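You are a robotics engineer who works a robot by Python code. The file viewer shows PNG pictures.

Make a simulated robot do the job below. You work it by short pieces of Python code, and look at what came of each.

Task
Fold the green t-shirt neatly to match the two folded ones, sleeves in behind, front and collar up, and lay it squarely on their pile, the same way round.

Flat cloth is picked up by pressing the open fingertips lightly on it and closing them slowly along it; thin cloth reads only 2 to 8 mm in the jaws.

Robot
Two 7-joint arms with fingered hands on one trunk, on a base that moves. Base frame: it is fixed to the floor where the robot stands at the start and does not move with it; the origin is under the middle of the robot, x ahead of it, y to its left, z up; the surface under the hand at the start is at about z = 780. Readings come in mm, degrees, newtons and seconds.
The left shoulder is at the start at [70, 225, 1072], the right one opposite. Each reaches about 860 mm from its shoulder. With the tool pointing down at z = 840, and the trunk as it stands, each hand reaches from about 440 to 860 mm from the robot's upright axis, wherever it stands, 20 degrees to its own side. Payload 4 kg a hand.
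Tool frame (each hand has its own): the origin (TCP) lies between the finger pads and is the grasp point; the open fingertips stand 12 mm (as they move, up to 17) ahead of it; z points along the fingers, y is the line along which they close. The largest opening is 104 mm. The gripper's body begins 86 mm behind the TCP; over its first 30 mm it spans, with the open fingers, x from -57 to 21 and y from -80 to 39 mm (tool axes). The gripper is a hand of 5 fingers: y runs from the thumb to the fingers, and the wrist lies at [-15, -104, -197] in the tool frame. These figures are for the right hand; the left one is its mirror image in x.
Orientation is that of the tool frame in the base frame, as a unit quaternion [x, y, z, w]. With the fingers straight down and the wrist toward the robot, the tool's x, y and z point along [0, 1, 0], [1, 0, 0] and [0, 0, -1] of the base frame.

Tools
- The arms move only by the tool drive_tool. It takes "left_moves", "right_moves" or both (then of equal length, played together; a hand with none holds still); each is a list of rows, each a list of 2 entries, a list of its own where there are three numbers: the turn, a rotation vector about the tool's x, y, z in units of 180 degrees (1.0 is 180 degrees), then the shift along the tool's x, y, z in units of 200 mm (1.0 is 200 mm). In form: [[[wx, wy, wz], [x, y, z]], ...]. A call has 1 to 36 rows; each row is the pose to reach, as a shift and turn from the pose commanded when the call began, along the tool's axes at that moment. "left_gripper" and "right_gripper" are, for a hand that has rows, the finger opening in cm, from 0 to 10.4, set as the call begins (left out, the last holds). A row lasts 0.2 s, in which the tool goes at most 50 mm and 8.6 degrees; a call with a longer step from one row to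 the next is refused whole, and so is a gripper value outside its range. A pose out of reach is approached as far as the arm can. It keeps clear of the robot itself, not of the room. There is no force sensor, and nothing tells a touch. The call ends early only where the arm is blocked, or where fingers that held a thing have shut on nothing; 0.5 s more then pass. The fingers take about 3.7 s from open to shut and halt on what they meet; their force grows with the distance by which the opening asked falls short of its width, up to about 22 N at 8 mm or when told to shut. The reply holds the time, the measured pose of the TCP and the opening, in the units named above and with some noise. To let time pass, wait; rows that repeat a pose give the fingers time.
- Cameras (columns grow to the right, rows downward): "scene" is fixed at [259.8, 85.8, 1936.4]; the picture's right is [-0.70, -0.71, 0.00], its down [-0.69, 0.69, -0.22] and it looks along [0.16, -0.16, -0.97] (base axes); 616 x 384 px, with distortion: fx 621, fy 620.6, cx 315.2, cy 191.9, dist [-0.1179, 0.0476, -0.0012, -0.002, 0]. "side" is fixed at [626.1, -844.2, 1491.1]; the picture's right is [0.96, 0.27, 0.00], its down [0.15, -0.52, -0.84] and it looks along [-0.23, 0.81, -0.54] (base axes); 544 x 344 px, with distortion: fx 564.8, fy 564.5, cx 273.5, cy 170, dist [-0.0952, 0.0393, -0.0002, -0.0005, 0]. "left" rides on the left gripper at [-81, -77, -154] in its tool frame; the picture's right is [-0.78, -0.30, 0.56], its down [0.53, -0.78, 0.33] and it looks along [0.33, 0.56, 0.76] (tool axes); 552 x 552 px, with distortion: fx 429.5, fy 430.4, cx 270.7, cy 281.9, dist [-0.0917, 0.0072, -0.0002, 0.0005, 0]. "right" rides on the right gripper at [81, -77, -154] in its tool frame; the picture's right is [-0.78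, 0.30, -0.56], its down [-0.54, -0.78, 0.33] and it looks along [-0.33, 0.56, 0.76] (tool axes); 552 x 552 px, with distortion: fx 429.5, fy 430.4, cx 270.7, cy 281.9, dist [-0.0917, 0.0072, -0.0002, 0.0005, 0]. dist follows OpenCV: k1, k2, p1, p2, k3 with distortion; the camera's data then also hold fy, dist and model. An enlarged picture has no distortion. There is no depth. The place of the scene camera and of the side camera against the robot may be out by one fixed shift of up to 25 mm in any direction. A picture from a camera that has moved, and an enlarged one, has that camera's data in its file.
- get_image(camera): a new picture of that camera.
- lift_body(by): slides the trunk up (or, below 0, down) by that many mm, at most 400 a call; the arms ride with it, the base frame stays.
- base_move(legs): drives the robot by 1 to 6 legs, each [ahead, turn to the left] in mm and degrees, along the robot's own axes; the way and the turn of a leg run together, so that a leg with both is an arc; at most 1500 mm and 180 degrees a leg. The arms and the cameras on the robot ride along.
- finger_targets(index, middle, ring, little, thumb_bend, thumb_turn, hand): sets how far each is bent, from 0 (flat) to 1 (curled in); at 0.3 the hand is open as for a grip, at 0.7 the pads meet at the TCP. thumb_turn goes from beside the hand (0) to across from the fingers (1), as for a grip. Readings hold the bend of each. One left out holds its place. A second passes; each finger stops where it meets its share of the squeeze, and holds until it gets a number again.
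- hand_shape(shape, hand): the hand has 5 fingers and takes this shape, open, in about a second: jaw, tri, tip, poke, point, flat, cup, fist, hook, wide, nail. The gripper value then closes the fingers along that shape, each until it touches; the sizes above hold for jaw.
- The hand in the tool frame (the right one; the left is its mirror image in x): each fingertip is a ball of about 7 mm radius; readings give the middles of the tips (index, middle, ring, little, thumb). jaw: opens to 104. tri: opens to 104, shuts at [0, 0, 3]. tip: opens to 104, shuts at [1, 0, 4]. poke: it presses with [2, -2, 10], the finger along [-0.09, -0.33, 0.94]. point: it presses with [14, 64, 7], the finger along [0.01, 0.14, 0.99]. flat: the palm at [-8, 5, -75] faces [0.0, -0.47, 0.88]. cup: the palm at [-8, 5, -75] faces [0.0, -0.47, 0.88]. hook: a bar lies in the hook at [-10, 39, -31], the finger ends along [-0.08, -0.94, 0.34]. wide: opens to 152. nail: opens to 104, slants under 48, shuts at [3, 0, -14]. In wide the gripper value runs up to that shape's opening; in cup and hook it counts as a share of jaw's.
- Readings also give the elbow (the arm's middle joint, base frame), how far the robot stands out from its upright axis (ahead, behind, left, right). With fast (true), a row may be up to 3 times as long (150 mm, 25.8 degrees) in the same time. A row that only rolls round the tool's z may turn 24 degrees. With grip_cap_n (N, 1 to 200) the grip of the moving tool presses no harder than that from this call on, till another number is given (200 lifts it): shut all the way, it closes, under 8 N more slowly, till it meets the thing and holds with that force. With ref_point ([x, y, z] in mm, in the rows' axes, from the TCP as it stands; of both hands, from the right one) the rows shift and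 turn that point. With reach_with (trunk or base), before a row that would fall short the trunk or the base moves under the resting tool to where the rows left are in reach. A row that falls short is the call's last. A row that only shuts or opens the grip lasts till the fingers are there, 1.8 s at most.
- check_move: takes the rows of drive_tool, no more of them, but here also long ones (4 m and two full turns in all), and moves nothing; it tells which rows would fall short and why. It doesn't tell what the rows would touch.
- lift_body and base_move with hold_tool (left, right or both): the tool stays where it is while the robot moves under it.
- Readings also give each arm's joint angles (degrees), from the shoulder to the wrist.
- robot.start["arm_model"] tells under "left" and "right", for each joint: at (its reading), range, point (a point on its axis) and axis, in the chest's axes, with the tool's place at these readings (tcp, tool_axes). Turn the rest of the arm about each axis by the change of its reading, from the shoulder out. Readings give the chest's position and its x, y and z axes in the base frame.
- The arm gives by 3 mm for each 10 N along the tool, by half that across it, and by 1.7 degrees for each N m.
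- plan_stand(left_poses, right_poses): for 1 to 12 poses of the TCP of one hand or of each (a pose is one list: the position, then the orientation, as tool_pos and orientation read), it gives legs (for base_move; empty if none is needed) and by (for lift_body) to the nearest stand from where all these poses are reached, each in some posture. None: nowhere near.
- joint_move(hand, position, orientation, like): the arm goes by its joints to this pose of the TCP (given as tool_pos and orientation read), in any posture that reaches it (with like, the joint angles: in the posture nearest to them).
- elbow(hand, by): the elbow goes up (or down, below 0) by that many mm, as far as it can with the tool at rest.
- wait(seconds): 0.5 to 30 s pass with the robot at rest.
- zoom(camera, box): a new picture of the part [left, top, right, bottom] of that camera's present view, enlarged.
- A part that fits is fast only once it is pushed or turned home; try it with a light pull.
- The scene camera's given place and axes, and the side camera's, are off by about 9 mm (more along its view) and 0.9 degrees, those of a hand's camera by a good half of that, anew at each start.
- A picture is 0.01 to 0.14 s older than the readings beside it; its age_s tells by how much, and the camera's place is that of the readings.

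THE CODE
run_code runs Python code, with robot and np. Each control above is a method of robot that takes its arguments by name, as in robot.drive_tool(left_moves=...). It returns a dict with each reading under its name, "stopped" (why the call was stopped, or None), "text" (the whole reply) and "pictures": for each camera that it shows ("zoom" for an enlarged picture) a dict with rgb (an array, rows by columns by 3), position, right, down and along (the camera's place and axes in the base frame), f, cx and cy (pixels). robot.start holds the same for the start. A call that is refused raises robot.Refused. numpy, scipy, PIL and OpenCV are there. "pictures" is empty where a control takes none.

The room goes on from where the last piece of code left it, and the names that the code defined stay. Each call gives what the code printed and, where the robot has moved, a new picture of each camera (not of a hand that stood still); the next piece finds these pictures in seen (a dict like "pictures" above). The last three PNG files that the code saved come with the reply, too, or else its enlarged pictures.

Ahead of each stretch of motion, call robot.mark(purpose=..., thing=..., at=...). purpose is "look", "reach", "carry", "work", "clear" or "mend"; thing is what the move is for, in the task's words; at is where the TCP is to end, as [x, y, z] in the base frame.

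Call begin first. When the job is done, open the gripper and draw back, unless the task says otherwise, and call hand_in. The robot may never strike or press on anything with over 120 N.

Request:
begin()

```text
The code runs in /workdir/runs/start0.
clock: 0.0
left_tool_pos: [499.4, 132.1, 1031.2]
left_orientation: [0.707, 0.707, -0.001, 0.001]
left_gripper_width: 103.8
left_shape: jaw
left_bend: [0.3, 0.3, 0.3, 0.3, 0.3, 0.97]
left_fingertips: [[-6.0, 58.7, 3.3], [10.9, 59.2, 3.5], [27.8, 60.3, 0.5], [42.4, 57.5, -18.9], [0.5, -58.6, 2.4]]
left_joint angles: [102.0, 42.2, -73.6, 117.0, 73.2, -97.2, 71.1]
left_elbow: [321.0, 433.0, 1131.0]
right_tool_pos: [434.4, -213.8, 1079.7]
right_orientation: [0.708, 0.707, 0.0, 0.0]
right_gripper_width: 103.8
right_shape: jaw
right_bend: [0.3, 0.3, 0.3, 0.3, 0.3, 0.97]
right_fingertips: [[5.9, 58.3, 2.5], [-10.9, 59.4, 4.1], [-27.6, 59.3, 0.0], [-42.7, 56.8, -18.4], [0.4, -58.7, 1.8]]
right_joint angles: [116.0, 59.3, -75.6, 125.1, 88.1, -97.2, 65.0]
right_elbow: [234.0, -499.0, 1157.0]
trunk travel left (down, up): [-567.0, 373.0]
robot x, y, heading: [-3.2, 3.0, 0.2]
stands out: [580.0, 270.0, 500.0, 570.0]
chest position: [0.2, 0.1, 1071.8]
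chest axes: [[1.0, 0.0, -0.0002], [0.0, 1.0, 0.0], [0.0002, 0.0, 1.0]]
at 0 s; pictures: scene, right, left, side
```

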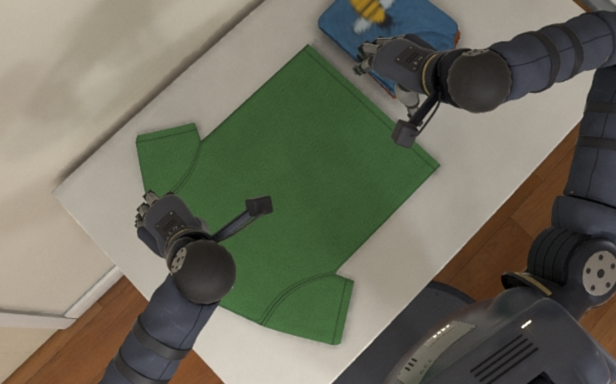

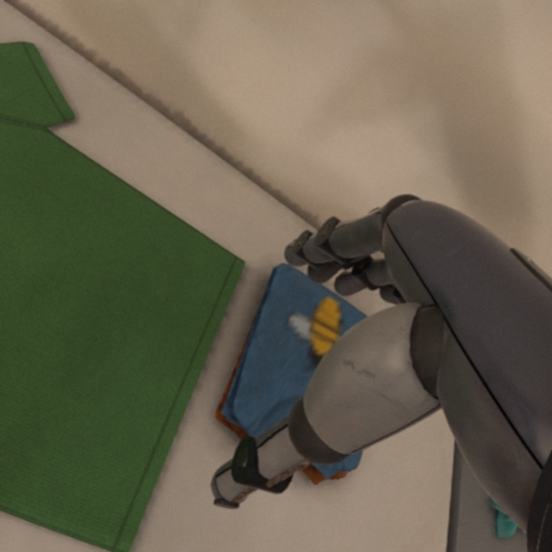

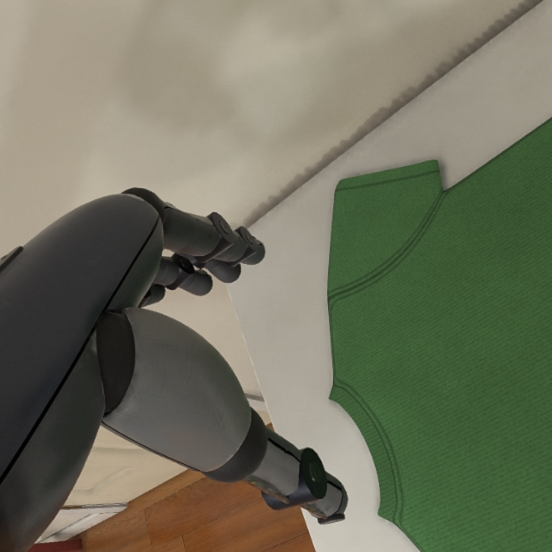

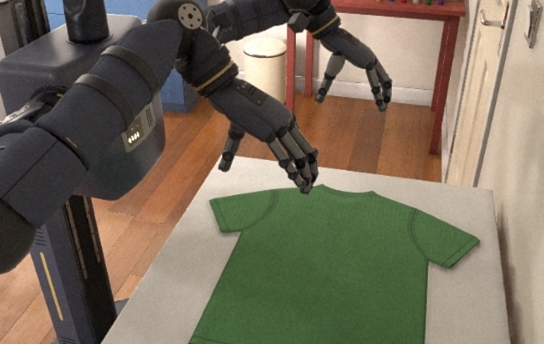

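```python
import json, cv2
from PIL import Image
print(robot.start.keys())
for k,v in robot.start['pictures'].items():
    print(k,{a:(b if a!='rgb' else b.shape) for a,b in v.items()})
print(robot.start['arm_model'])
z1=robot.zoom(camera='scene',box=[290,0,490,125])
print(z1['text'])
z2=robot.zoom(camera='scene',box=[100,100,400,384])
z3=robot.zoom(camera='right',box=[190,240,400,500])
```

```text
dict_keys(['stopped', 'text', 'clock', 'left_tool_pos', 'left_orientation', 'left_gripper_width', 'left_shape', 'left_bend', 'left_fingertips', 'left_joint angles', 'left_elbow', 'right_tool_pos', 'right_orientation', 'right_gripper_width', 'right_shape', 'right_bend', 'right_fingertips', 'right_joint angles', 'right_elbow', 'trunk travel left (down, up)', 'robot x, y, heading', 'stands out', 'chest position', 'chest axes', 'pictures', 'arm_model'])
scene {'position': array([ 259.8,   85.8, 1936.4]), 'right': array([-0.7047, -0.7095,  0.    ]), 'down': array([-0.6914,  0.6868, -0.2242]), 'along': array([ 0.159 , -0.158 , -0.9746]), 'f': 621.0, 'cx': 315.2, 'cy': 191.9, 'fy': 620.6, 'dist': array([-0.1179,  0.0476, -0.0012, -0.002 ,  0.    ]), 'model': 'radial', 'age_s': 0.065, 'rgb': (384, 616, 3)}
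right {'position': array([ 356.7, -131.8, 1234.1]), 'right': array([ 0.294 , -0.7765,  0.5573]), 'down': array([-0.7774, -0.5336, -0.3332]), 'along': array([ 0.5561, -0.3352, -0.7605]), 'f': 429.5, 'cx': 270.7, 'cy': 281.9, 'fy': 430.4, 'dist': array([-0.0917,  0.0072, -0.0002,  0.0005,  0.    ]), 'model': 'radial', 'age_s': 0.052, 'rgb': (552, 552, 3)}
left {'position': array([ 421.9,   51.3, 1185.6]), 'right': array([-0.2957, -0.7763, -0.5566]), 'down': array([-0.7761,  0.5351, -0.3338]), 'along': array([ 0.5569,  0.3332, -0.7608]), 'f': 429.5, 'cx': 270.7, 'cy': 281.9, 'fy': 430.4, 'dist': array([-0.0917,  0.0072, -0.0002,  0.0005,  0.    ]), 'model': 'radial', 'age_s': 0.049, 'rgb': (552, 552, 3)}
side {'position': array([ 626.1, -844.2, 1491.1]), 'right': array([0.9619, 0.2734, 0.    ]), 'down': array([ 0.1471, -0.5175, -0.843 ]), 'along': array([-0.2305,  0.8108, -0.538 ]), 'f': 564.8, 'cx': 273.5, 'cy': 170.0, 'fy': 564.5, 'dist': array([-0.0952,  0.0393, -0.0002, -0.0005,  0.    ]), 'model': 'radial', 'age_s': 0.085, 'rgb': (344, 544, 3)}
{'left': {'at': [101.96, 42.24, -73.64, 117.03, 73.16, -97.22, 71.11], 'range': [[-66.0, 170.0], [-23.0, 147.0], [-147.0, 147.0], [2.0, 144.0], [-164.0, 164.0], [-115.0, 115.0], [-172.0, 172.0]], 'point': [[69.8, 155.0, 0.1], [69.8, 225.0, 0.1], [141.5, 291.6, 15.3], [320.3, 432.6, 58.9], [356.4, 345.1, 94.6], [394.5, 147.3, 156.8], [427.6, 147.3, 112.9]], 'axis': [[0.0, -1.0, 0.0], [-0.2074, 0.0, 0.9783], [-0.7243, -0.6722, -0.1535], [0.3842, -0.2086, -0.8994], [-0.1809, 0.9383, -0.2948], [-0.7553, -0.3246, -0.5694], [-0.6023, 0.0008, 0.7983]], 'slides': [False, False, False, False, False, False, False], 'tcp': [499.0, 132.1, -40.4], 'tool_axes': [[-0.0001, 1.0, -0.0011], [1.0, 0.0001, 0.0006], [0.0006, -0.0011, -1.0]]}, 'right':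 {'at': [115.97, 59.32, -75.64, 125.1, 88.13, -97.22, 64.98], 'range': [[-66.0, 170.0], [-23.0, 147.0], [-147.0, 147.0], [2.0, 144.0], [-164.0, 164.0], [-115.0, 115.0], [-172.0, 172.0]], 'point': [[69.8, -155.0, 0.1], [69.8, -225.0, 0.1], [115.3, -310.1, 22.2], [234.0, -498.9, 85.6], [274.7, -418.1, 131.0], [329.5, -228.6, 205.3], [362.7, -228.7, 161.4]], 'axis': [[0.0, -1.0, 0.0], [0.438, 0.0, -0.899], [0.4587, -0.86, 0.2235], [-0.6161, -0.1265, 0.7775], [0.2601, 0.899, 0.3524], [0.723, -0.4233, 0.546], [0.6022, -0.0011, -0.7983]], 'slides': [False, False, False, False, False, False, False], 'tcp': [434.1, -213.8, 8.1], 'tool_axes': [[0.001, 1.0, -0.0007], [1.0, -0.001, 0.0005], [0.0005, -0.0007, -1.0]]}}
2.99 times; it has an f, cx and cy of its own
at 0 s; pictures: 002_zoom.png, 003_zoom.png, 004_zoom.png
```

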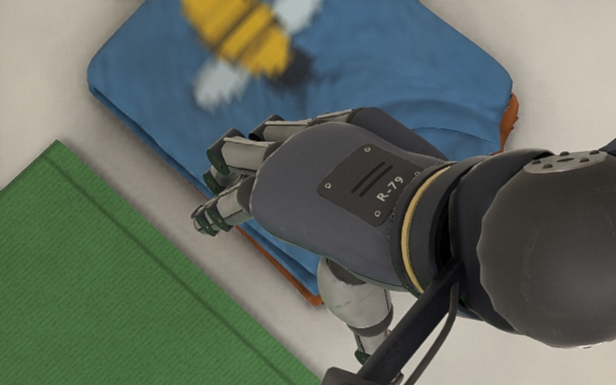

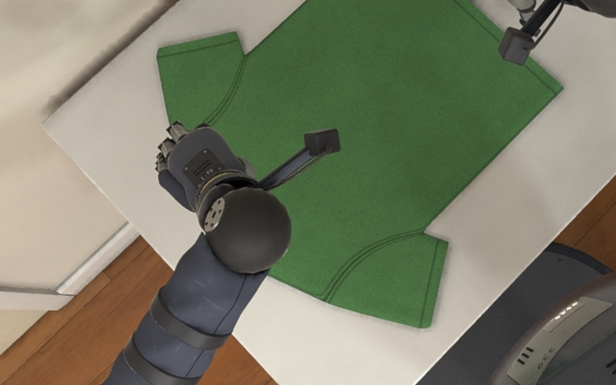

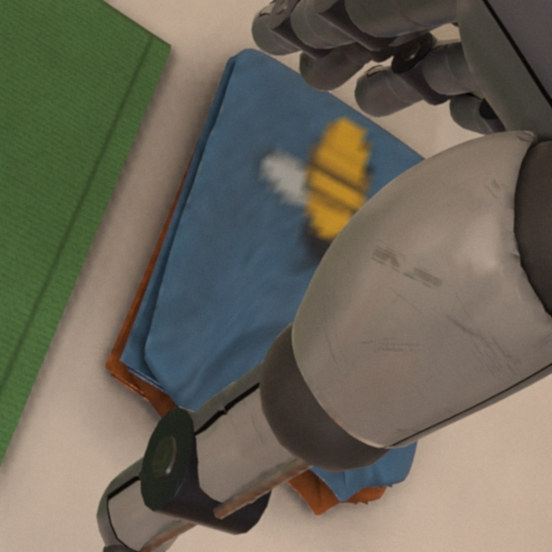

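```python
from scipy.spatial.transform import Rotation as R, Slerp
def Kd(p):
    K=np.array([[p['f'],0,p['cx']],[0,p.get('fy',p['f']),p['cy']],[0,0,1.]])
    d=np.array(p.get('dist',np.zeros(5)),float) if p.get('dist') is not None else np.zeros(5)
    return K,d
def ray(p,u,v):
    K,d=Kd(p)
    n=cv2.undistortPoints(np.array([[[u,v]]],float),K,d)[0,0]
    r=n[0]*np.array(p['right'])+n[1]*np.array(p['down'])+np.array(p['along'])
    return np.array(p['position'],float),r/np.linalg.norm(r)
def onz(p,u,v,z=780):
    o,r=ray(p,u,v); return o+r*(z-o[2])/r[2]
def proj(p,P):
    P=np.atleast_2d(np.array(P,float)); K,d=Kd(p)
    Q=(P-p['position'])@np.array([p['right'],p['down'],p['along']]).T
    x=Q[:,0]/Q[:,2]; y=Q[:,1]/Q[:,2]; r2=x*x+y*y
    k=1+d[0]*r2+d[1]*r2**2+d[4]*r2**3
    xd=x*k+2*d[2]*x*y+d[3]*(r2+2*x*x); yd=y*k+d[2]*(r2+2*y*y)+2*d[3]*x*y
    uv=np.stack([K[0,0]*xd+K[0,2],K[1,1]*yd+K[1,2]],1)
    uv[(Q[:,2]<=0)|(r2>2.0)]=-1e4
    return uv
def tri(*obs):
    A=np.zeros((3,3));b=np.zeros(3)
    for p,u,v in obs:
        o,r=ray(p,u,v);M=np.eye(3)-np.outer(r,r);A+=M;b+=M@o
    X=np.linalg.solve(A,b)
    return X,[round(float(np.linalg.norm(np.cross(X-ray(p,u,v)[0],ray(p,u,v)[1]))),1) for p,u,v in obs]
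def top(p,z=780,xr=(150,900),yr=(-650,500),s=1.0,name=None,grid=50):
    xs=np.arange(xr[1],xr[0],-1/s); ys=np.arange(yr[1],yr[0],-1/s)
    Y,X=np.meshgrid(ys,xs)
    uv=proj(p,np.stack([X.ravel(),Y.ravel(),np.full(X.size,z)],1)).reshape(X.shape+(2,)).astype(np.float32)
    im=cv2.remap(np.ascontiguousarray(p['rgb']),uv[...,0],uv[...,1],cv2.INTER_CUBIC)
    if grid:
        ov=im.copy()
        for x in range(int(np.ceil(xr[0]/grid))*grid,int(xr[1]),grid):
            r=int(round((xr[1]-x)*s)); cv2.line(ov,(0,r),(im.shape[1],r),(255,255,255),1)
        for y in range(int(np.ceil(yr[0]/grid))*grid,int(yr[1]),grid):
            c=int(round((yr[1]-y)*s)); cv2.line(ov,(c,0),(c,im.shape[0]),(255,255,255),1)
        im=cv2.addWeighted(ov,0.25,im,0.75,0)
        for x in range(int(np.ceil(xr[0]/grid))*grid,int(xr[1]),grid):
            r=int(round((xr[1]-x)*s)); cv2.putText(im,str(x),(2,r-2),0,0.38,(255,255,0),1)
        for y in range(int(np.ceil(yr[0]/grid))*grid,int(yr[1]),grid):
            c=int(round((yr[1]-y)*s)); cv2.putText(im,str(y),(c-12,11),0,0.38,(255,255,0),1)
    if name: Image.fromarray(im).save(name)
    return im
P0=robot.start['pictures']
top(P0['scene'],name='t_scene.png');top(P0['right'],name='t_right.png');top(P0['left'],name='t_left.png')
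```

```text
at 0 s; pictures: t_scene.png, t_right.png, t_left.png
```

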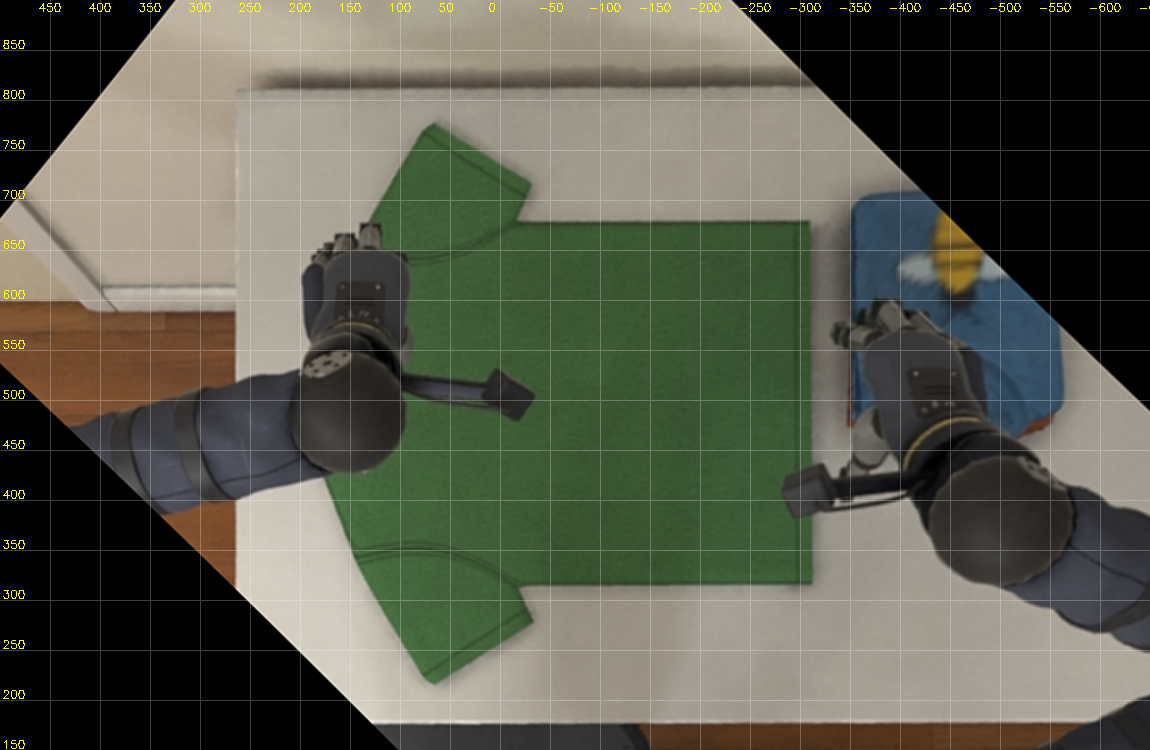

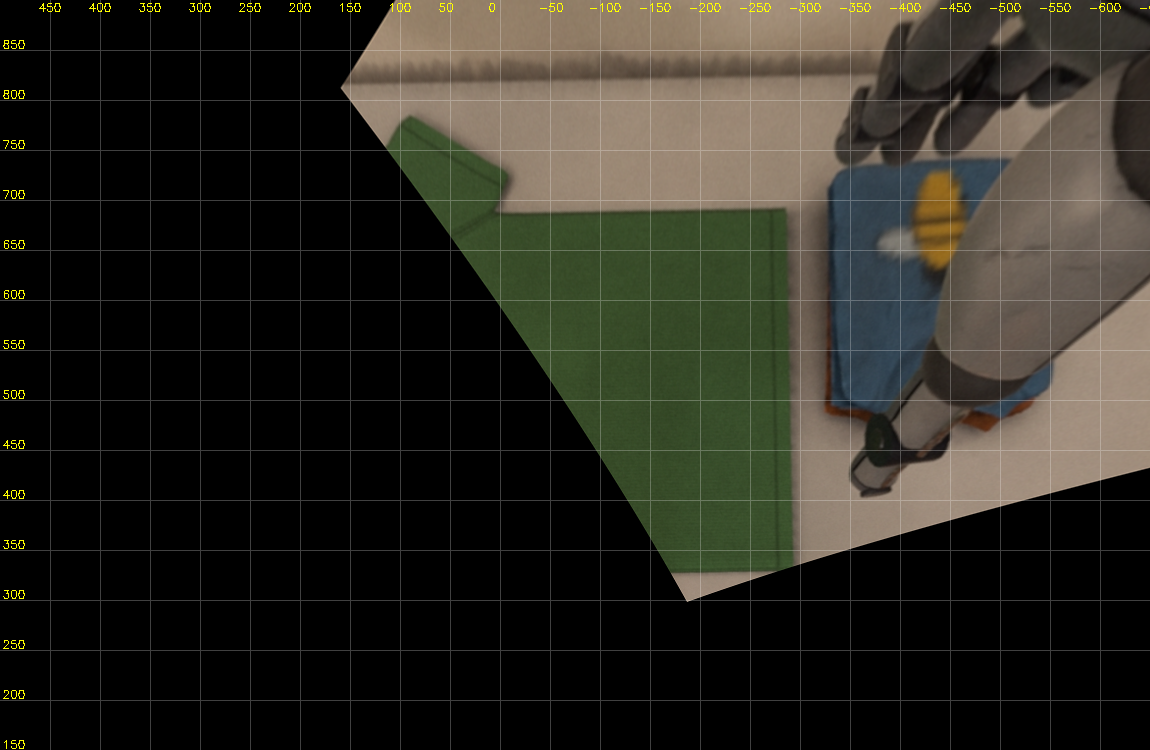

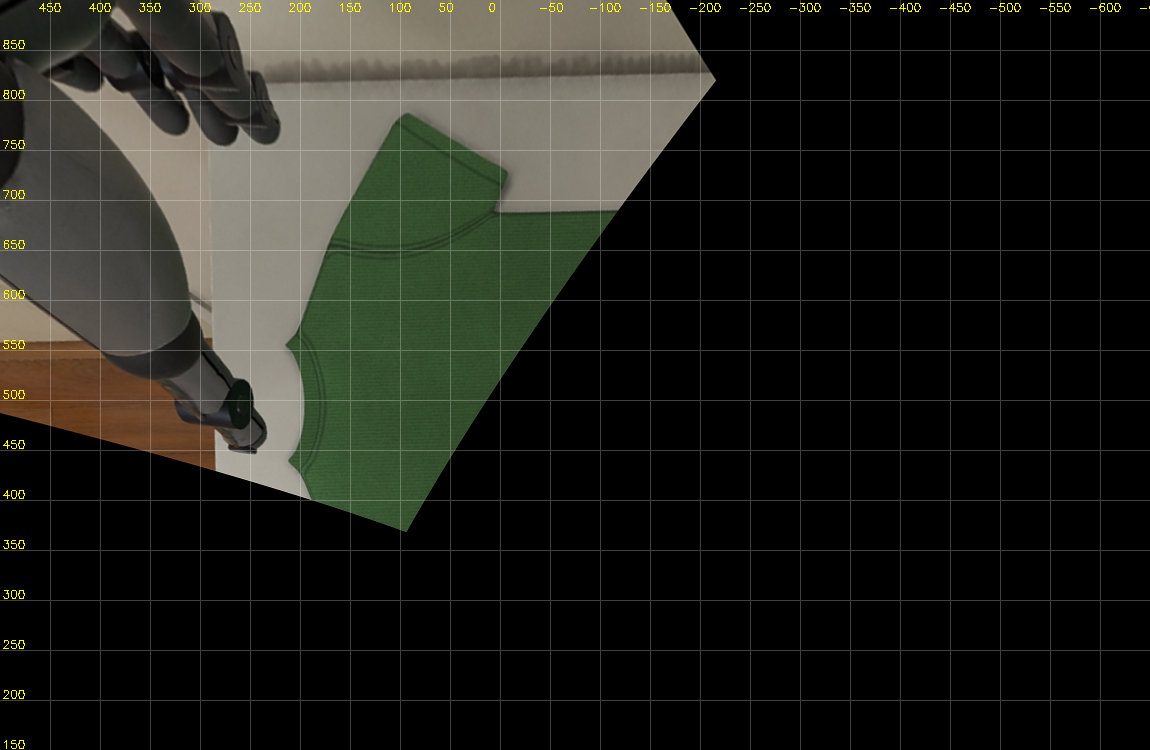

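```python
z4=robot.zoom(camera='left',box=[290,350,480,540])
z5=robot.zoom(camera='side',box=[250,160,430,274])
z6=robot.zoom(camera='left',box=[320,130,480,290])
```

```text
at 0 s; pictures: 005_zoom.png, 006_zoom.png, 007_zoom.png
```

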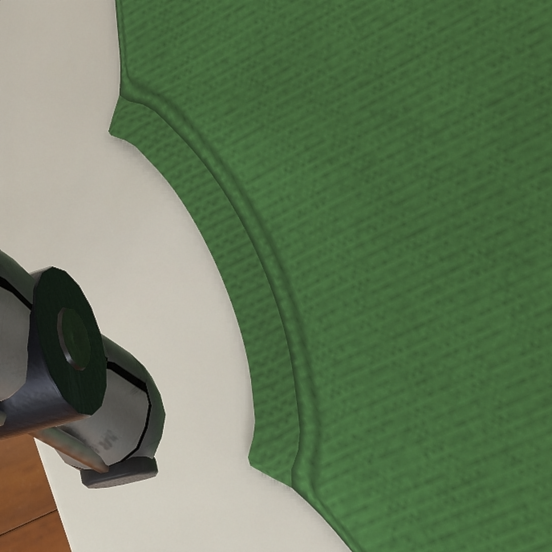

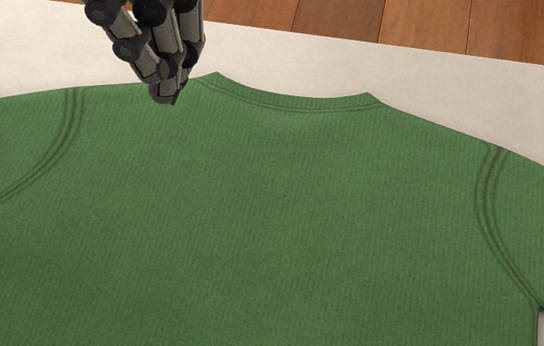

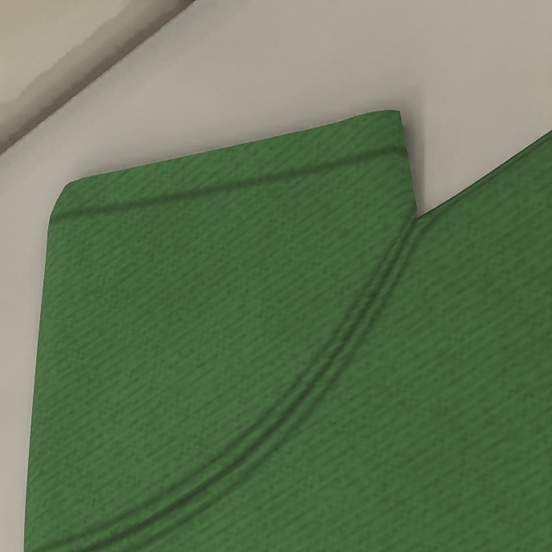

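```python
z7=robot.zoom(camera='right',box=[200,360,300,460])
z8=robot.zoom(camera='right',box=[280,410,380,510])
z9=robot.zoom(camera='scene',box=[380,0,483,64])
```

```text
at 0 s; pictures: 008_zoom.png, 009_zoom.png, 010_zoom.png
```

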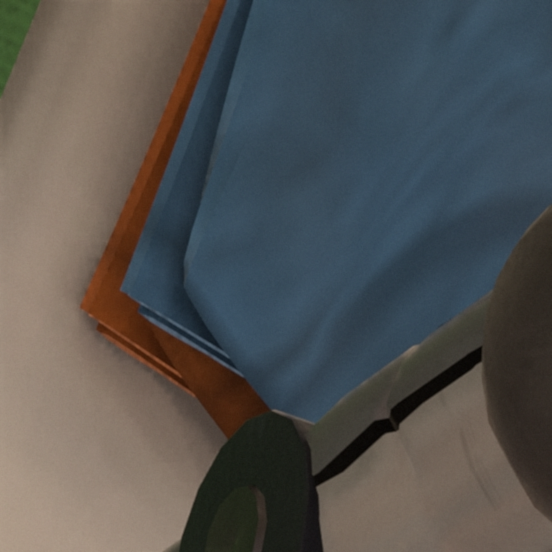

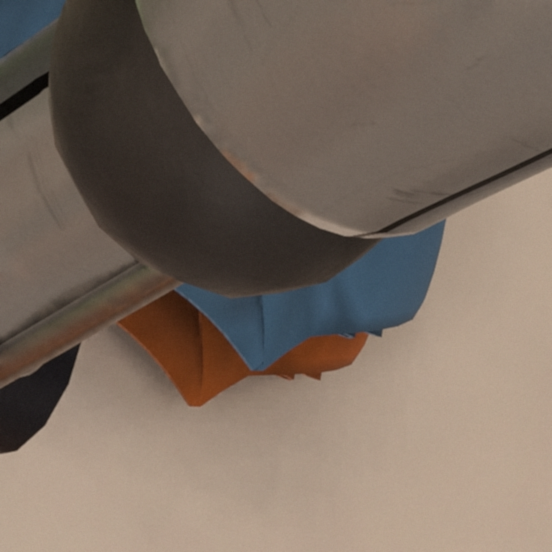

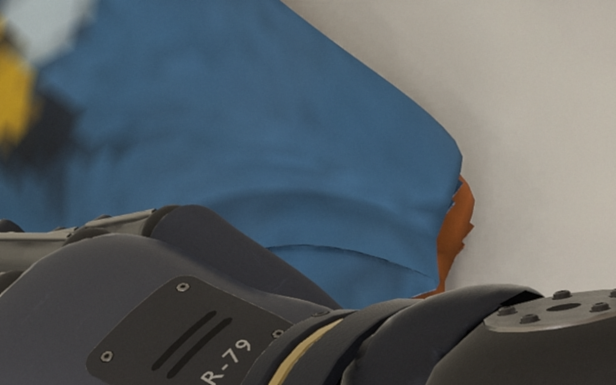

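```python
def gmask(rgb):
    a=rgb.astype(float); 
    return ((a[...,1]-np.maximum(a[...,0],a[...,2]))/(a[...,1]+10)>0.13).astype(np.uint8)
def outline(p,z=783,eps=2.5):
    big=cv2.resize(p['rgb'],None,fx=4,fy=4,interpolation=cv2.INTER_CUBIC)
    m=gmask(cv2.GaussianBlur(big,(0,0),2))
    cs,_=cv2.findContours(m,cv2.RETR_EXTERNAL,cv2.CHAIN_APPROX_NONE)
    c=max(cs,key=cv2.contourArea)
    ap=cv2.approxPolyDP(c,eps*4,True)[:,0]
    return (c[:,0]+0.5)/4-0.5,(ap+0.5)/4-0.5
for k in P0:
    c,ap=outline(P0[k],eps=1.5)
    print(k)
    for u,v in ap: print('  ',round(u,1),round(v,1),onz(P0[k],u,v,783)[:2].round(0))
```

```text
scene
   306.9 44.9 [ 677. -305.]
   203.1 139.4 [677. -20.]
   199.9 139.6 [681. -15.]
   194.4 124.1 [712. -29.]
   190.1 123.1 [720. -25.]
   138.9 135.1 [773.  64.]
   136.4 138.6 [771.  72.]
   136.1 145.4 [761.  81.]
   144.9 190.1 [681. 129.]
   151.4 190.4 [672. 120.]
   158.9 197.1 [651. 118.]
   168.9 190.9 [647.  96.]
   175.1 193.6 [634.  91.]
   184.6 202.1 [609.  90.]
   192.9 215.4 [579.  96.]
   202.1 218.6 [562.  87.]
   206.9 223.9 [548.  88.]
   209.4 229.6 [537.  92.]
   208.4 235.4 [530. 101.]
   213.6 234.1 [525.  92.]
   244.1 210.9 [517.  20.]
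   246.9 198.6 [530.   0.]
   262.4 194.9 [515. -26.]
   269.4 196.9 [503. -32.]
   270.9 211.4 [480. -15.]
   217.9 241.9 [508.  96.]
   230.4 253.6 [476.  95.]
   235.4 268.9 [448. 108.]
   232.9 286.4 [428. 133.]
   218.1 303.4 [424. 174.]
   268.9 327.6 [327. 138.]
   334.6 344.1 [221.  74.]
   340.4 340.4 [219.  62.]
   352.6 283.6 [276. -28.]
   351.9 280.6 [280. -31.]
   335.6 274.4 [310. -17.]
   335.4 270.9 [315. -22.]
   438.9 164.4 [ 318. -310.]
   414.6 141.6 [ 383. -310.]
   408.4 147.4 [ 383. -292.]
   394.6 142.9 [ 408. -280.]
   391.1 137.4 [ 421. -283.]
   394.4 122.4 [ 438. -310.]
   311.9 46.9 [ 667. -309.]
right
   -0.4 44.4 [749. 112.]
   -0.4 508.9 [ 328. -170.]
   109.6 548.9 [ 331. -274.]
   111.9 551.4 [ 329. -277.]
   127.9 551.4 [ 334. -291.]
   242.6 263.1 [ 686. -282.]
   49.4 132.1 [683.  -0.]
   46.9 126.1 [688.   6.]
   72.1 117.4 [721.  -7.]
   71.1 110.6 [729.  -1.]
   33.4 45.9 [779.  87.]
   19.6 42.9 [769.  99.]
left
   551.4 117.9 [ 687. -116.]
   444.4 190.4 [687.   6.]
   442.4 189.4 [689.   7.]
   437.4 161.9 [722.  -6.]
   433.9 159.6 [727.  -5.]
   344.4 178.4 [782.  87.]
   339.4 181.1 [783.  94.]
   335.6 188.9 [777. 103.]
   327.1 289.1 [664. 166.]
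   333.4 370.4 [578. 197.]
   333.1 384.6 [565. 203.]
   329.4 398.1 [554. 213.]
   339.4 403.9 [544. 205.]
   351.9 417.6 [526. 198.]
   369.4 449.4 [493. 194.]
   379.1 482.9 [463. 198.]
   380.1 501.6 [448. 204.]
   378.1 514.4 [439. 211.]
   396.9 525.4 [425. 198.]
   420.1 551.4 [401. 188.]
   551.4 551.4 [369.  94.]
side
   477.9 240.1 [781.  86.]
   422.4 211.9 [668. 151.]
   371.9 191.9 [556. 196.]
   344.9 192.4 [499. 178.]
   320.9 184.9 [442. 192.]
   311.1 187.4 [423. 177.]
   305.9 194.1 [418. 148.]
   300.4 192.4 [404. 151.]
   297.6 187.9 [394. 167.]
   211.1 199.6 [226.  72.]
   210.1 202.4 [227.  62.]
   221.1 231.1 [284. -24.]
   241.1 231.9 [323. -15.]
   188.9 343.4 [ 334. -305.]
   423.1 343.4 [ 692. -205.]
   427.6 261.4 [688.  -4.]
   430.1 260.4 [692.  -0.]
   448.6 267.4 [726. -11.]
at 0 s; pictures: none, as the robot has not moved
```

```python
from scipy.optimize import least_squares
obs={'A':{'scene':(307.5,44.3),'right':(244,262)},
'B':{'scene':(201.5,140.5),'right':(47.5,128),'left':(444,191.5),'side':(427.5,260.5)},
'C':{'scene':(194,122.8),'right':(74,117),'left':(436.5,160),'side':(449,267.5)},
'D':{'scene':(137.5,136),'right':(32,44),'left':(341,179.5),'side':(478.5,240)},
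'F':{'scene':(334.5,273),'side':(241.5,231.5)},
'G':{'scene':(353.5,281),'side':(220.5,232)},
'H':{'scene':(338,344),'side':(210,200.5)},
'I':{'left':(328,397),'side':(372,191)},
'J':{'left':(376,511),'side':(321,184)}}
cams=['scene','side','left','right']
def corr(p,c,local):
    q=dict(p); M=np.array([p['right'],p['down'],p['along']]).T
    if local:
        M2=M@R.from_rotvec(np.radians(c[3:])).as_matrix(); q['position']=p['position']+M@c[:3]
    else:
        M2=R.from_rotvec(np.radians(c[3:])).as_matrix()@M; q['position']=p['position']+c[:3]
    q['right'],q['down'],q['along']=M2.T; return q
names=list(obs)
def res(x):
    C=x[:24].reshape(4,6); sh=x[24:27]; z=x[27]; XY=x[28:].reshape(-1,2); r=[]
    for i,k in enumerate(cams):
        c=C[i].copy()
        if i<2: c[:3]+=sh
        q=corr(P0[k],c,i>=2)
        for j,n in enumerate(names):
            if k in obs[n]: r+=list((proj(q,[*XY[j],z])[0]-obs[n][k])/1.0)
        r+=list(C[i,:3]/(6 if i<2 else 3))+list(C[i,3:]/(0.55 if i<2 else 0.3))
    r+=list(sh/13)+[(z-783)/6]
    return np.array(r)
x0=np.r_[np.zeros(27),783,np.array([onz(P0[list(obs[n])[0]],*list(obs[n].values())[0])[:2] for n in names]).ravel()]
s=least_squares(res,x0);x=s.x
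print(s.cost,x[:24].reshape(4,6).round(2),x[24:28].round(1),dict(zip(names,x[28:].reshape(-1,2).round(1).tolist())))
CC={k:x[:24].reshape(4,6)[i].copy() for i,k in enumerate(cams)}
for k in cams[:2]: CC[k][:3]+=x[24:27]
def cal(p,k): return corr(p,CC[k],k in('left','right'))
S=cal(P0['scene'],'scene');Rr=cal(P0['right'],'right')
print('E',onz(S,440,165.5,783))
# pile points
print('orange corner',tri((cal(z1['pictures']['zoom'],'scene'),320,306),(cal(z7['pictures']['zoom'],'right'),81,306)))
print('wing tip',tri((cal(z1['pictures']['zoom'],'scene'),197,103),(cal(z3['pictures']['zoom'],'right'),262,165)))
print('blue right shoulder',tri((cal(z9['pictures']['zoom'],'scene'),462,155),(cal(z8['pictures']['zoom'],'right'),413,320)))
top(S,z=815,xr=(400,800),yr=(-650,-250),s=2,name='a.png');top(Rr,z=815,xr=(400,800),yr=(-650,-250),s=2,name='b.png');top(S,z=783,name='c.png')
```

```text
6.247293535183803 [[ 1.02  1.74  2.02  0.3  -0.3   0.61]
 [-1.    0.45 -2.57  0.14  0.56 -0.46]
 [ 1.06 -0.77  0.94 -0.05  0.07 -0.12]
 [ 0.06  0.08 -1.38  0.02 -0.02  0.1 ]] [ 1.000e-01  1.030e+01 -2.600e+00  7.835e+02] {'A': [688.2, -283.3], 'B': [685.9, 5.7], 'C': [724.0, -7.4], 'D': [781.5, 90.4], 'F': [322.0, 0.9], 'G': [284.9, -13.5], 'H': [224.1, 86.4], 'I': [555.6, 211.2], 'J': [442.4, 208.7]}
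E [ 325.94386033 -290.15979942  783.        ]
orange corner (array([ 476.77358604, -312.90530146,  813.1114782 ]), [2.9, 2.9])
wing tip (array([ 631.03460104, -359.49752723,  814.19259858]), [0.0, 0.0])
blue right shoulder (array([ 498.53363868, -520.27732354,  811.69391512]), [1.5, 1.5])
at 0 s; pictures: a.png, b.png, c.png
```

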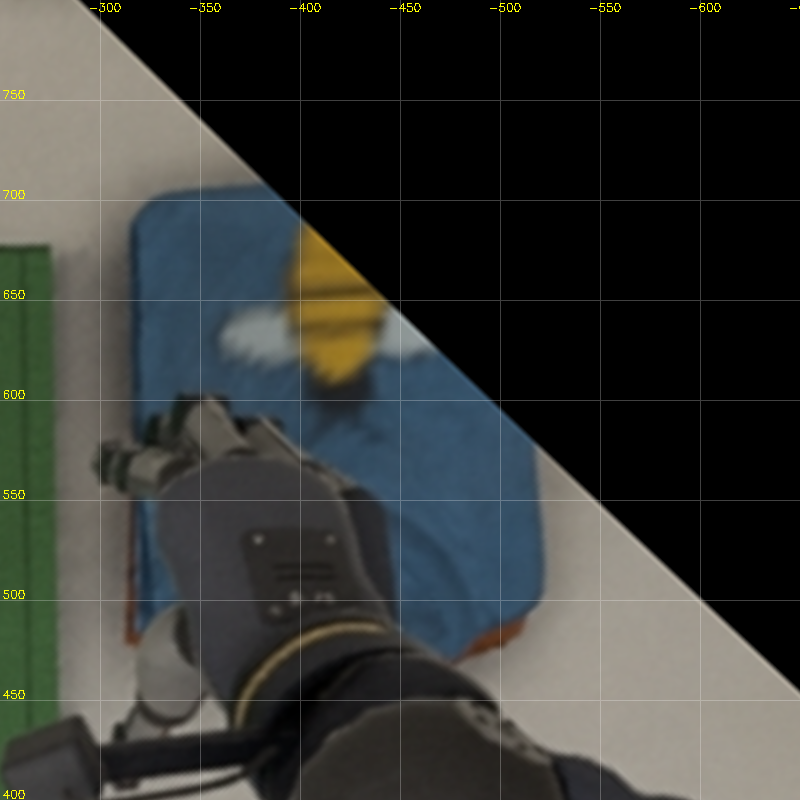

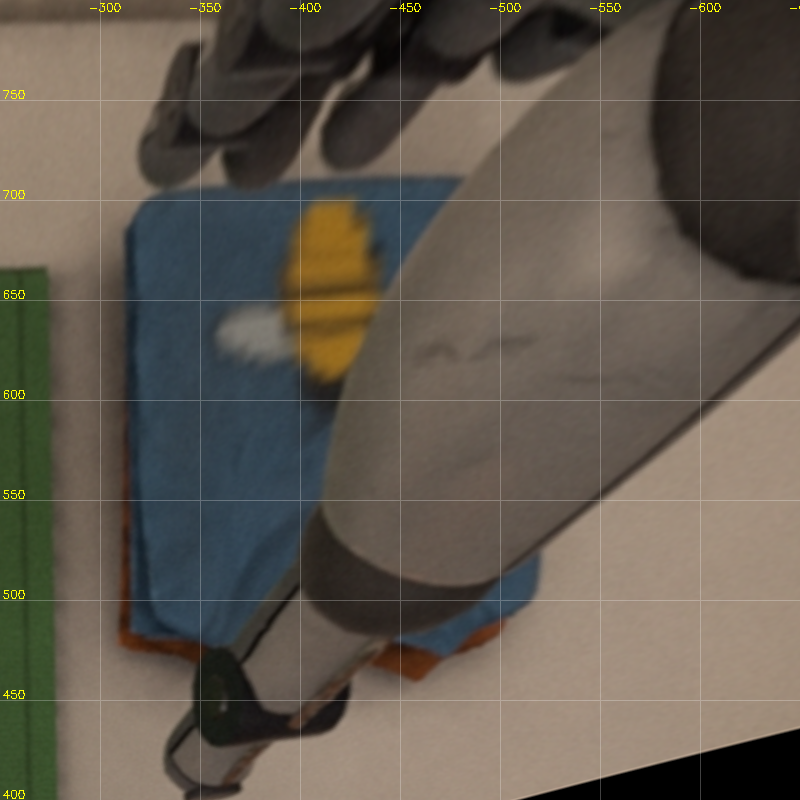

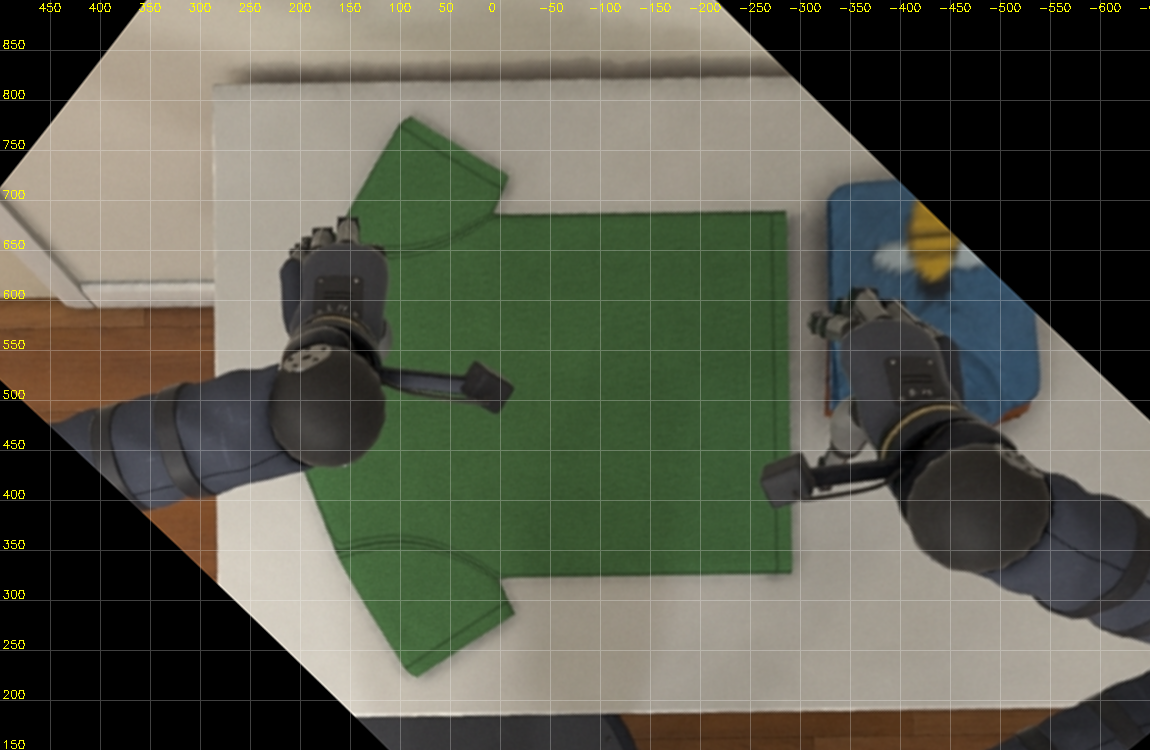

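```python
R0=R.from_matrix(np.array([[0,1,0],[1,0,0],[0,0,-1.]]).T)
def ori(yaw=0,pitch=0,roll=0):
    # yaw about base z; pitch>0: fingers point toward tool +y (away from wrist); roll about tool y
    return R.from_euler('z',yaw,degrees=True)*R0*R.from_euler('x',-pitch,degrees=True)*R.from_euler('y',roll,degrees=True)
print(ori(0,30).apply([0,0,1]))
cmd={h:(np.array(robot.start[h+'_tool_pos'],float),R.from_quat(robot.start[h+'_orientation'])) for h in('left','right')}
last=robot.start
def rows(h,poses,base=None):
    p0,r0=base or cmd[h]
    return [[((r0.inv()*r).as_rotvec()/np.pi).tolist(),(r0.inv().apply(np.array(p,float)-p0)/200).tolist()] for p,r in poses]
def ease(t): return t*t*(3-2*t)
def path(h,way,n,start=None,e=ease):
    # smooth path through waypoints [(pos,rot),..] from the commanded pose
    from scipy.interpolate import PchipInterpolator
    W=[start or cmd[h]]+list(way); P=np.array([w[0] for w in W],float)
    d=[max(np.linalg.norm(P[i+1]-P[i]),np.degrees((W[i][1].inv()*W[i+1][1]).magnitude())*3,1e-3) for i in range(len(W)-1)]
    s=np.r_[0,np.cumsum(d)];s/=s[-1]
    f=PchipInterpolator(s,P) ; sl=Slerp(s,R.concatenate([w[1] for w in W]))
    T=np.clip([e((i+1)/n) for i in range(n)],0,1)
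    return [(f(t),sl(t)) for t in T]
def show(r):
    print('t',r['clock'],'stopped',r['stopped'])
    for h in('left','right'):
        p=np.array(r[h+'_tool_pos']);q=R.from_quat(r[h+'_orientation'])
        tips=q.apply(np.array(r[h+'_fingertips']))+p
        print(h,p,'err',(p-cmd[h][0]).round(1),np.degrees((q*cmd[h][1].inv()).as_rotvec()).round(1),'w',r[h+'_gripper_width'],'joints',r[h+'_joint angles'])
        print('   tips tool',r[h+'_fingertips'],'\n   tips base',tips.round(1).tolist())
def go(L=None,Rt=None,lg=None,rg=None,quiet=False,**kw):
    global last
    a={}
    if L is not None: a['left_moves']=rows('left',L)
    if Rt is not None: a['right_moves']=rows('right',Rt)
    if lg is not None: a['left_gripper']=lg/10
    if rg is not None: a['right_gripper']=rg/10
    r=robot.drive_tool(**a,**kw); last=r
    if L is not None: cmd['left']=(np.array(L[-1][0],float),L[-1][1])
    if Rt is not None: cmd['right']=(np.array(Rt[-1][0],float),Rt[-1][1])
    if r['stopped'] : print(r['text'])
    if not quiet: show(r)
    return r
def chk(L=None,Rt=None):
    a={}
    if L is not None: a['left_moves']=rows('left',L)
    if Rt is not None: a['right_moves']=rows('right',Rt)
    r=robot.check_move(**a); print(r['text']); return r
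chk([([750,85,835],ori()),([750,85,792],ori()),([610,85,900],ori(0,15)),([483,85,805],ori(0,25))],
    [([663,-255,835],ori()),([663,-255,792],ori()),([615,-255,835],ori(0,15)),([584,-255,805],ori(0,25))])
```

```text
[ 0.5        0.        -0.8660254]
every row is in reach
left fingertips at the last pose, as now bent (base frame): [[537.0, 79.0, 827.0], [538.0, 96.0, 826.0], [537.0, 113.0, 831.0], [527.0, 128.0, 847.0], [430.0, 85.0, 778.0]]
right fingertips at the last pose, as now bent (base frame): [[638.0, -249.0, 827.0], [639.0, -266.0, 827.0], [638.0, -283.0, 830.0], [628.0, -298.0, 847.0], [531.0, -255.0, 778.0]]
at 0 s; pictures: scene, side
```

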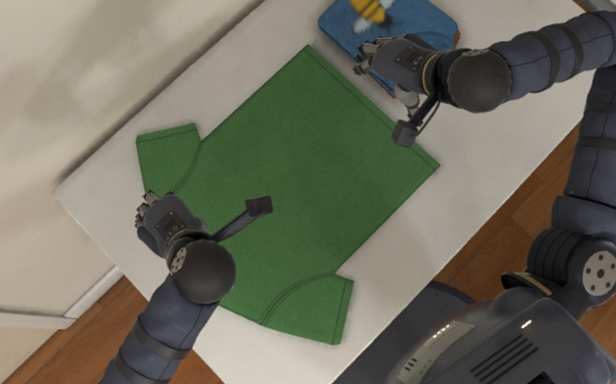

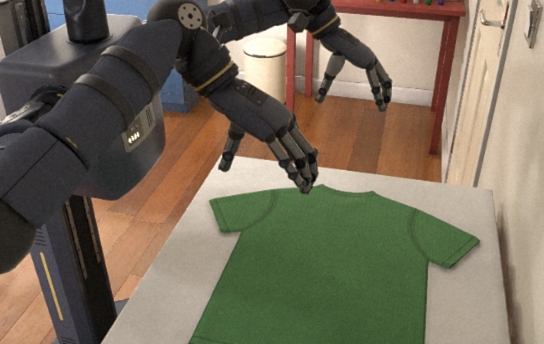

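```python
robot.mark(purpose='reach',thing='far sleeve and far hem corner of the green t-shirt',at=[750,85,797])
r=go(path('left',[([735,88,880],ori()),([750,85,820],ori())],15),path('right',[([650,-252,885],ori()),([663,-253,820],ori())],15),lg=36,rg=34)
```

```text
t 3.5 stopped None
left [750.4  85.4 819.8] err [ 0.4  0.4 -0.2] [-0.2  0.   0. ] w 35.4 joints [82.5, 13.2, -85.1, 52.6, 56.3, -60.4, 46.6]
   tips tool [[-5.8, 25.2, 4.9], [11.1, 25.1, 3.7], [26.8, 26.3, 0.2], [42.0, 27.7, -12.4], [0.0, -26.3, 3.4]] 
   tips base [[775.6, 79.6, 814.9], [775.5, 96.5, 816.1], [776.7, 112.2, 819.5], [778.1, 127.4, 832.1], [724.1, 85.4, 816.4]]
right [ 663.3 -253.4  819.4] err [ 0.3 -0.4 -0.6] [ 0.   0.  -0.1] w 33.6 joints [84.2, 46.7, -90.8, 86.5, 59.1, -57.9, 49.2]
   tips tool [[5.9, 24.5, 3.9], [-10.8, 24.1, 3.4], [-27.9, 23.8, 0.1], [-42.7, 26.9, -12.2], [-0.3, -25.4, 3.0]] 
   tips base [[687.8, -247.5, 815.5], [687.4, -264.2, 816.0], [687.1, -281.3, 819.3], [690.1, -296.1, 831.6], [637.9, -253.7, 816.4]]
at 4 s; pictures: scene, right, left, side
```

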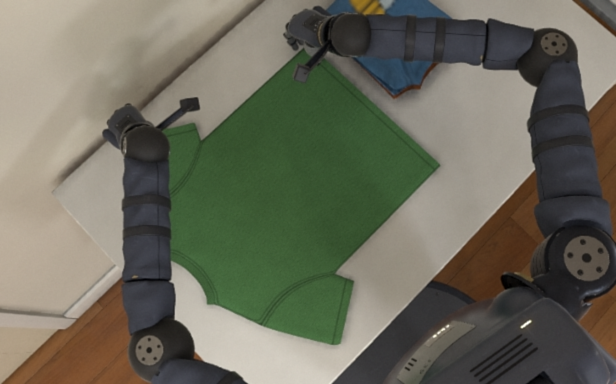

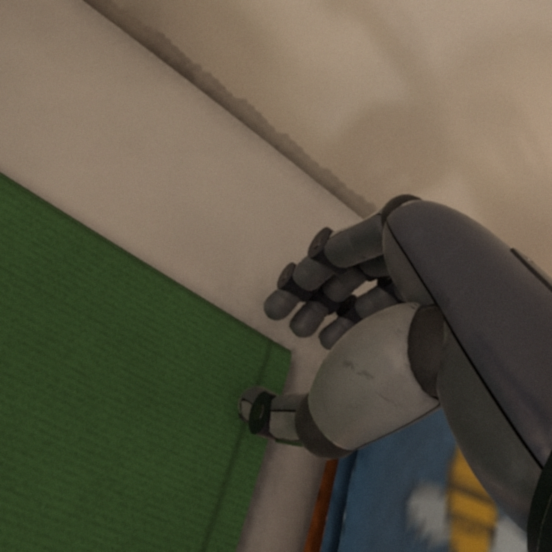

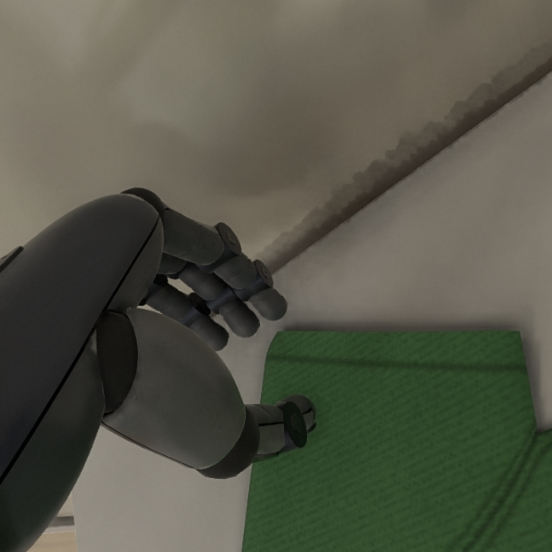

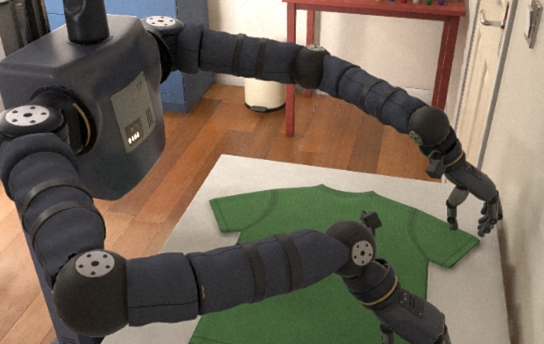

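```python
P1=dict(seen)
L0,L1=cal(P0['left'],'left'),cal(P1['left'],'left');R0c,R1=cal(P0['right'],'right'),cal(P1['right'],'right')
print('A',tri((R0c,244,262),(R1,291,351)))
print('C',tri((L0,436.5,160),(L1,520,331)))
print('B',tri((L0,444,191.5),(L1,537,432)))
print('D',tri((L0,341,179.5),(L1,279,331)))
for h,p in(('left',L1),('right',R1)):
    tp=R.from_quat(last[h+'_orientation']).apply(np.array(last[h+'_fingertips']))+last[h+'_tool_pos']
    im=cv2.resize(p['rgb'],None,fx=2,fy=2,interpolation=cv2.INTER_CUBIC)
    im=np.clip(im*1.6,0,255).astype(np.uint8)
    for t in tp:
        for zz,c in((t[2],(255,0,0)),(784,(0,255,255))):
            u=proj(p,[t[0],t[1],zz])[0]; cv2.circle(im,(int(u[0]*2+1),int(u[1]*2+1)),3,c,-1)
    Image.fromarray(im[400:1000,350:1104]).save(h+'_ov.png')
top(cal(P1['scene'],'scene'),z=783,name='c.png')
```

```text
A (array([ 698.07142419, -287.62136199,  772.24621556]), [1.3, 1.3])
C (array([720.76557338,  -7.44065231, 788.01870828]), [0.3, 0.3])
B (array([685.77676011,   6.59158387, 782.74011585]), [0.5, 0.5])
D (array([778.63921831,  89.86412367, 788.25731975]), [0.4, 0.4])
at 4 s; pictures: left_ov.png, right_ov.png, c.png
```

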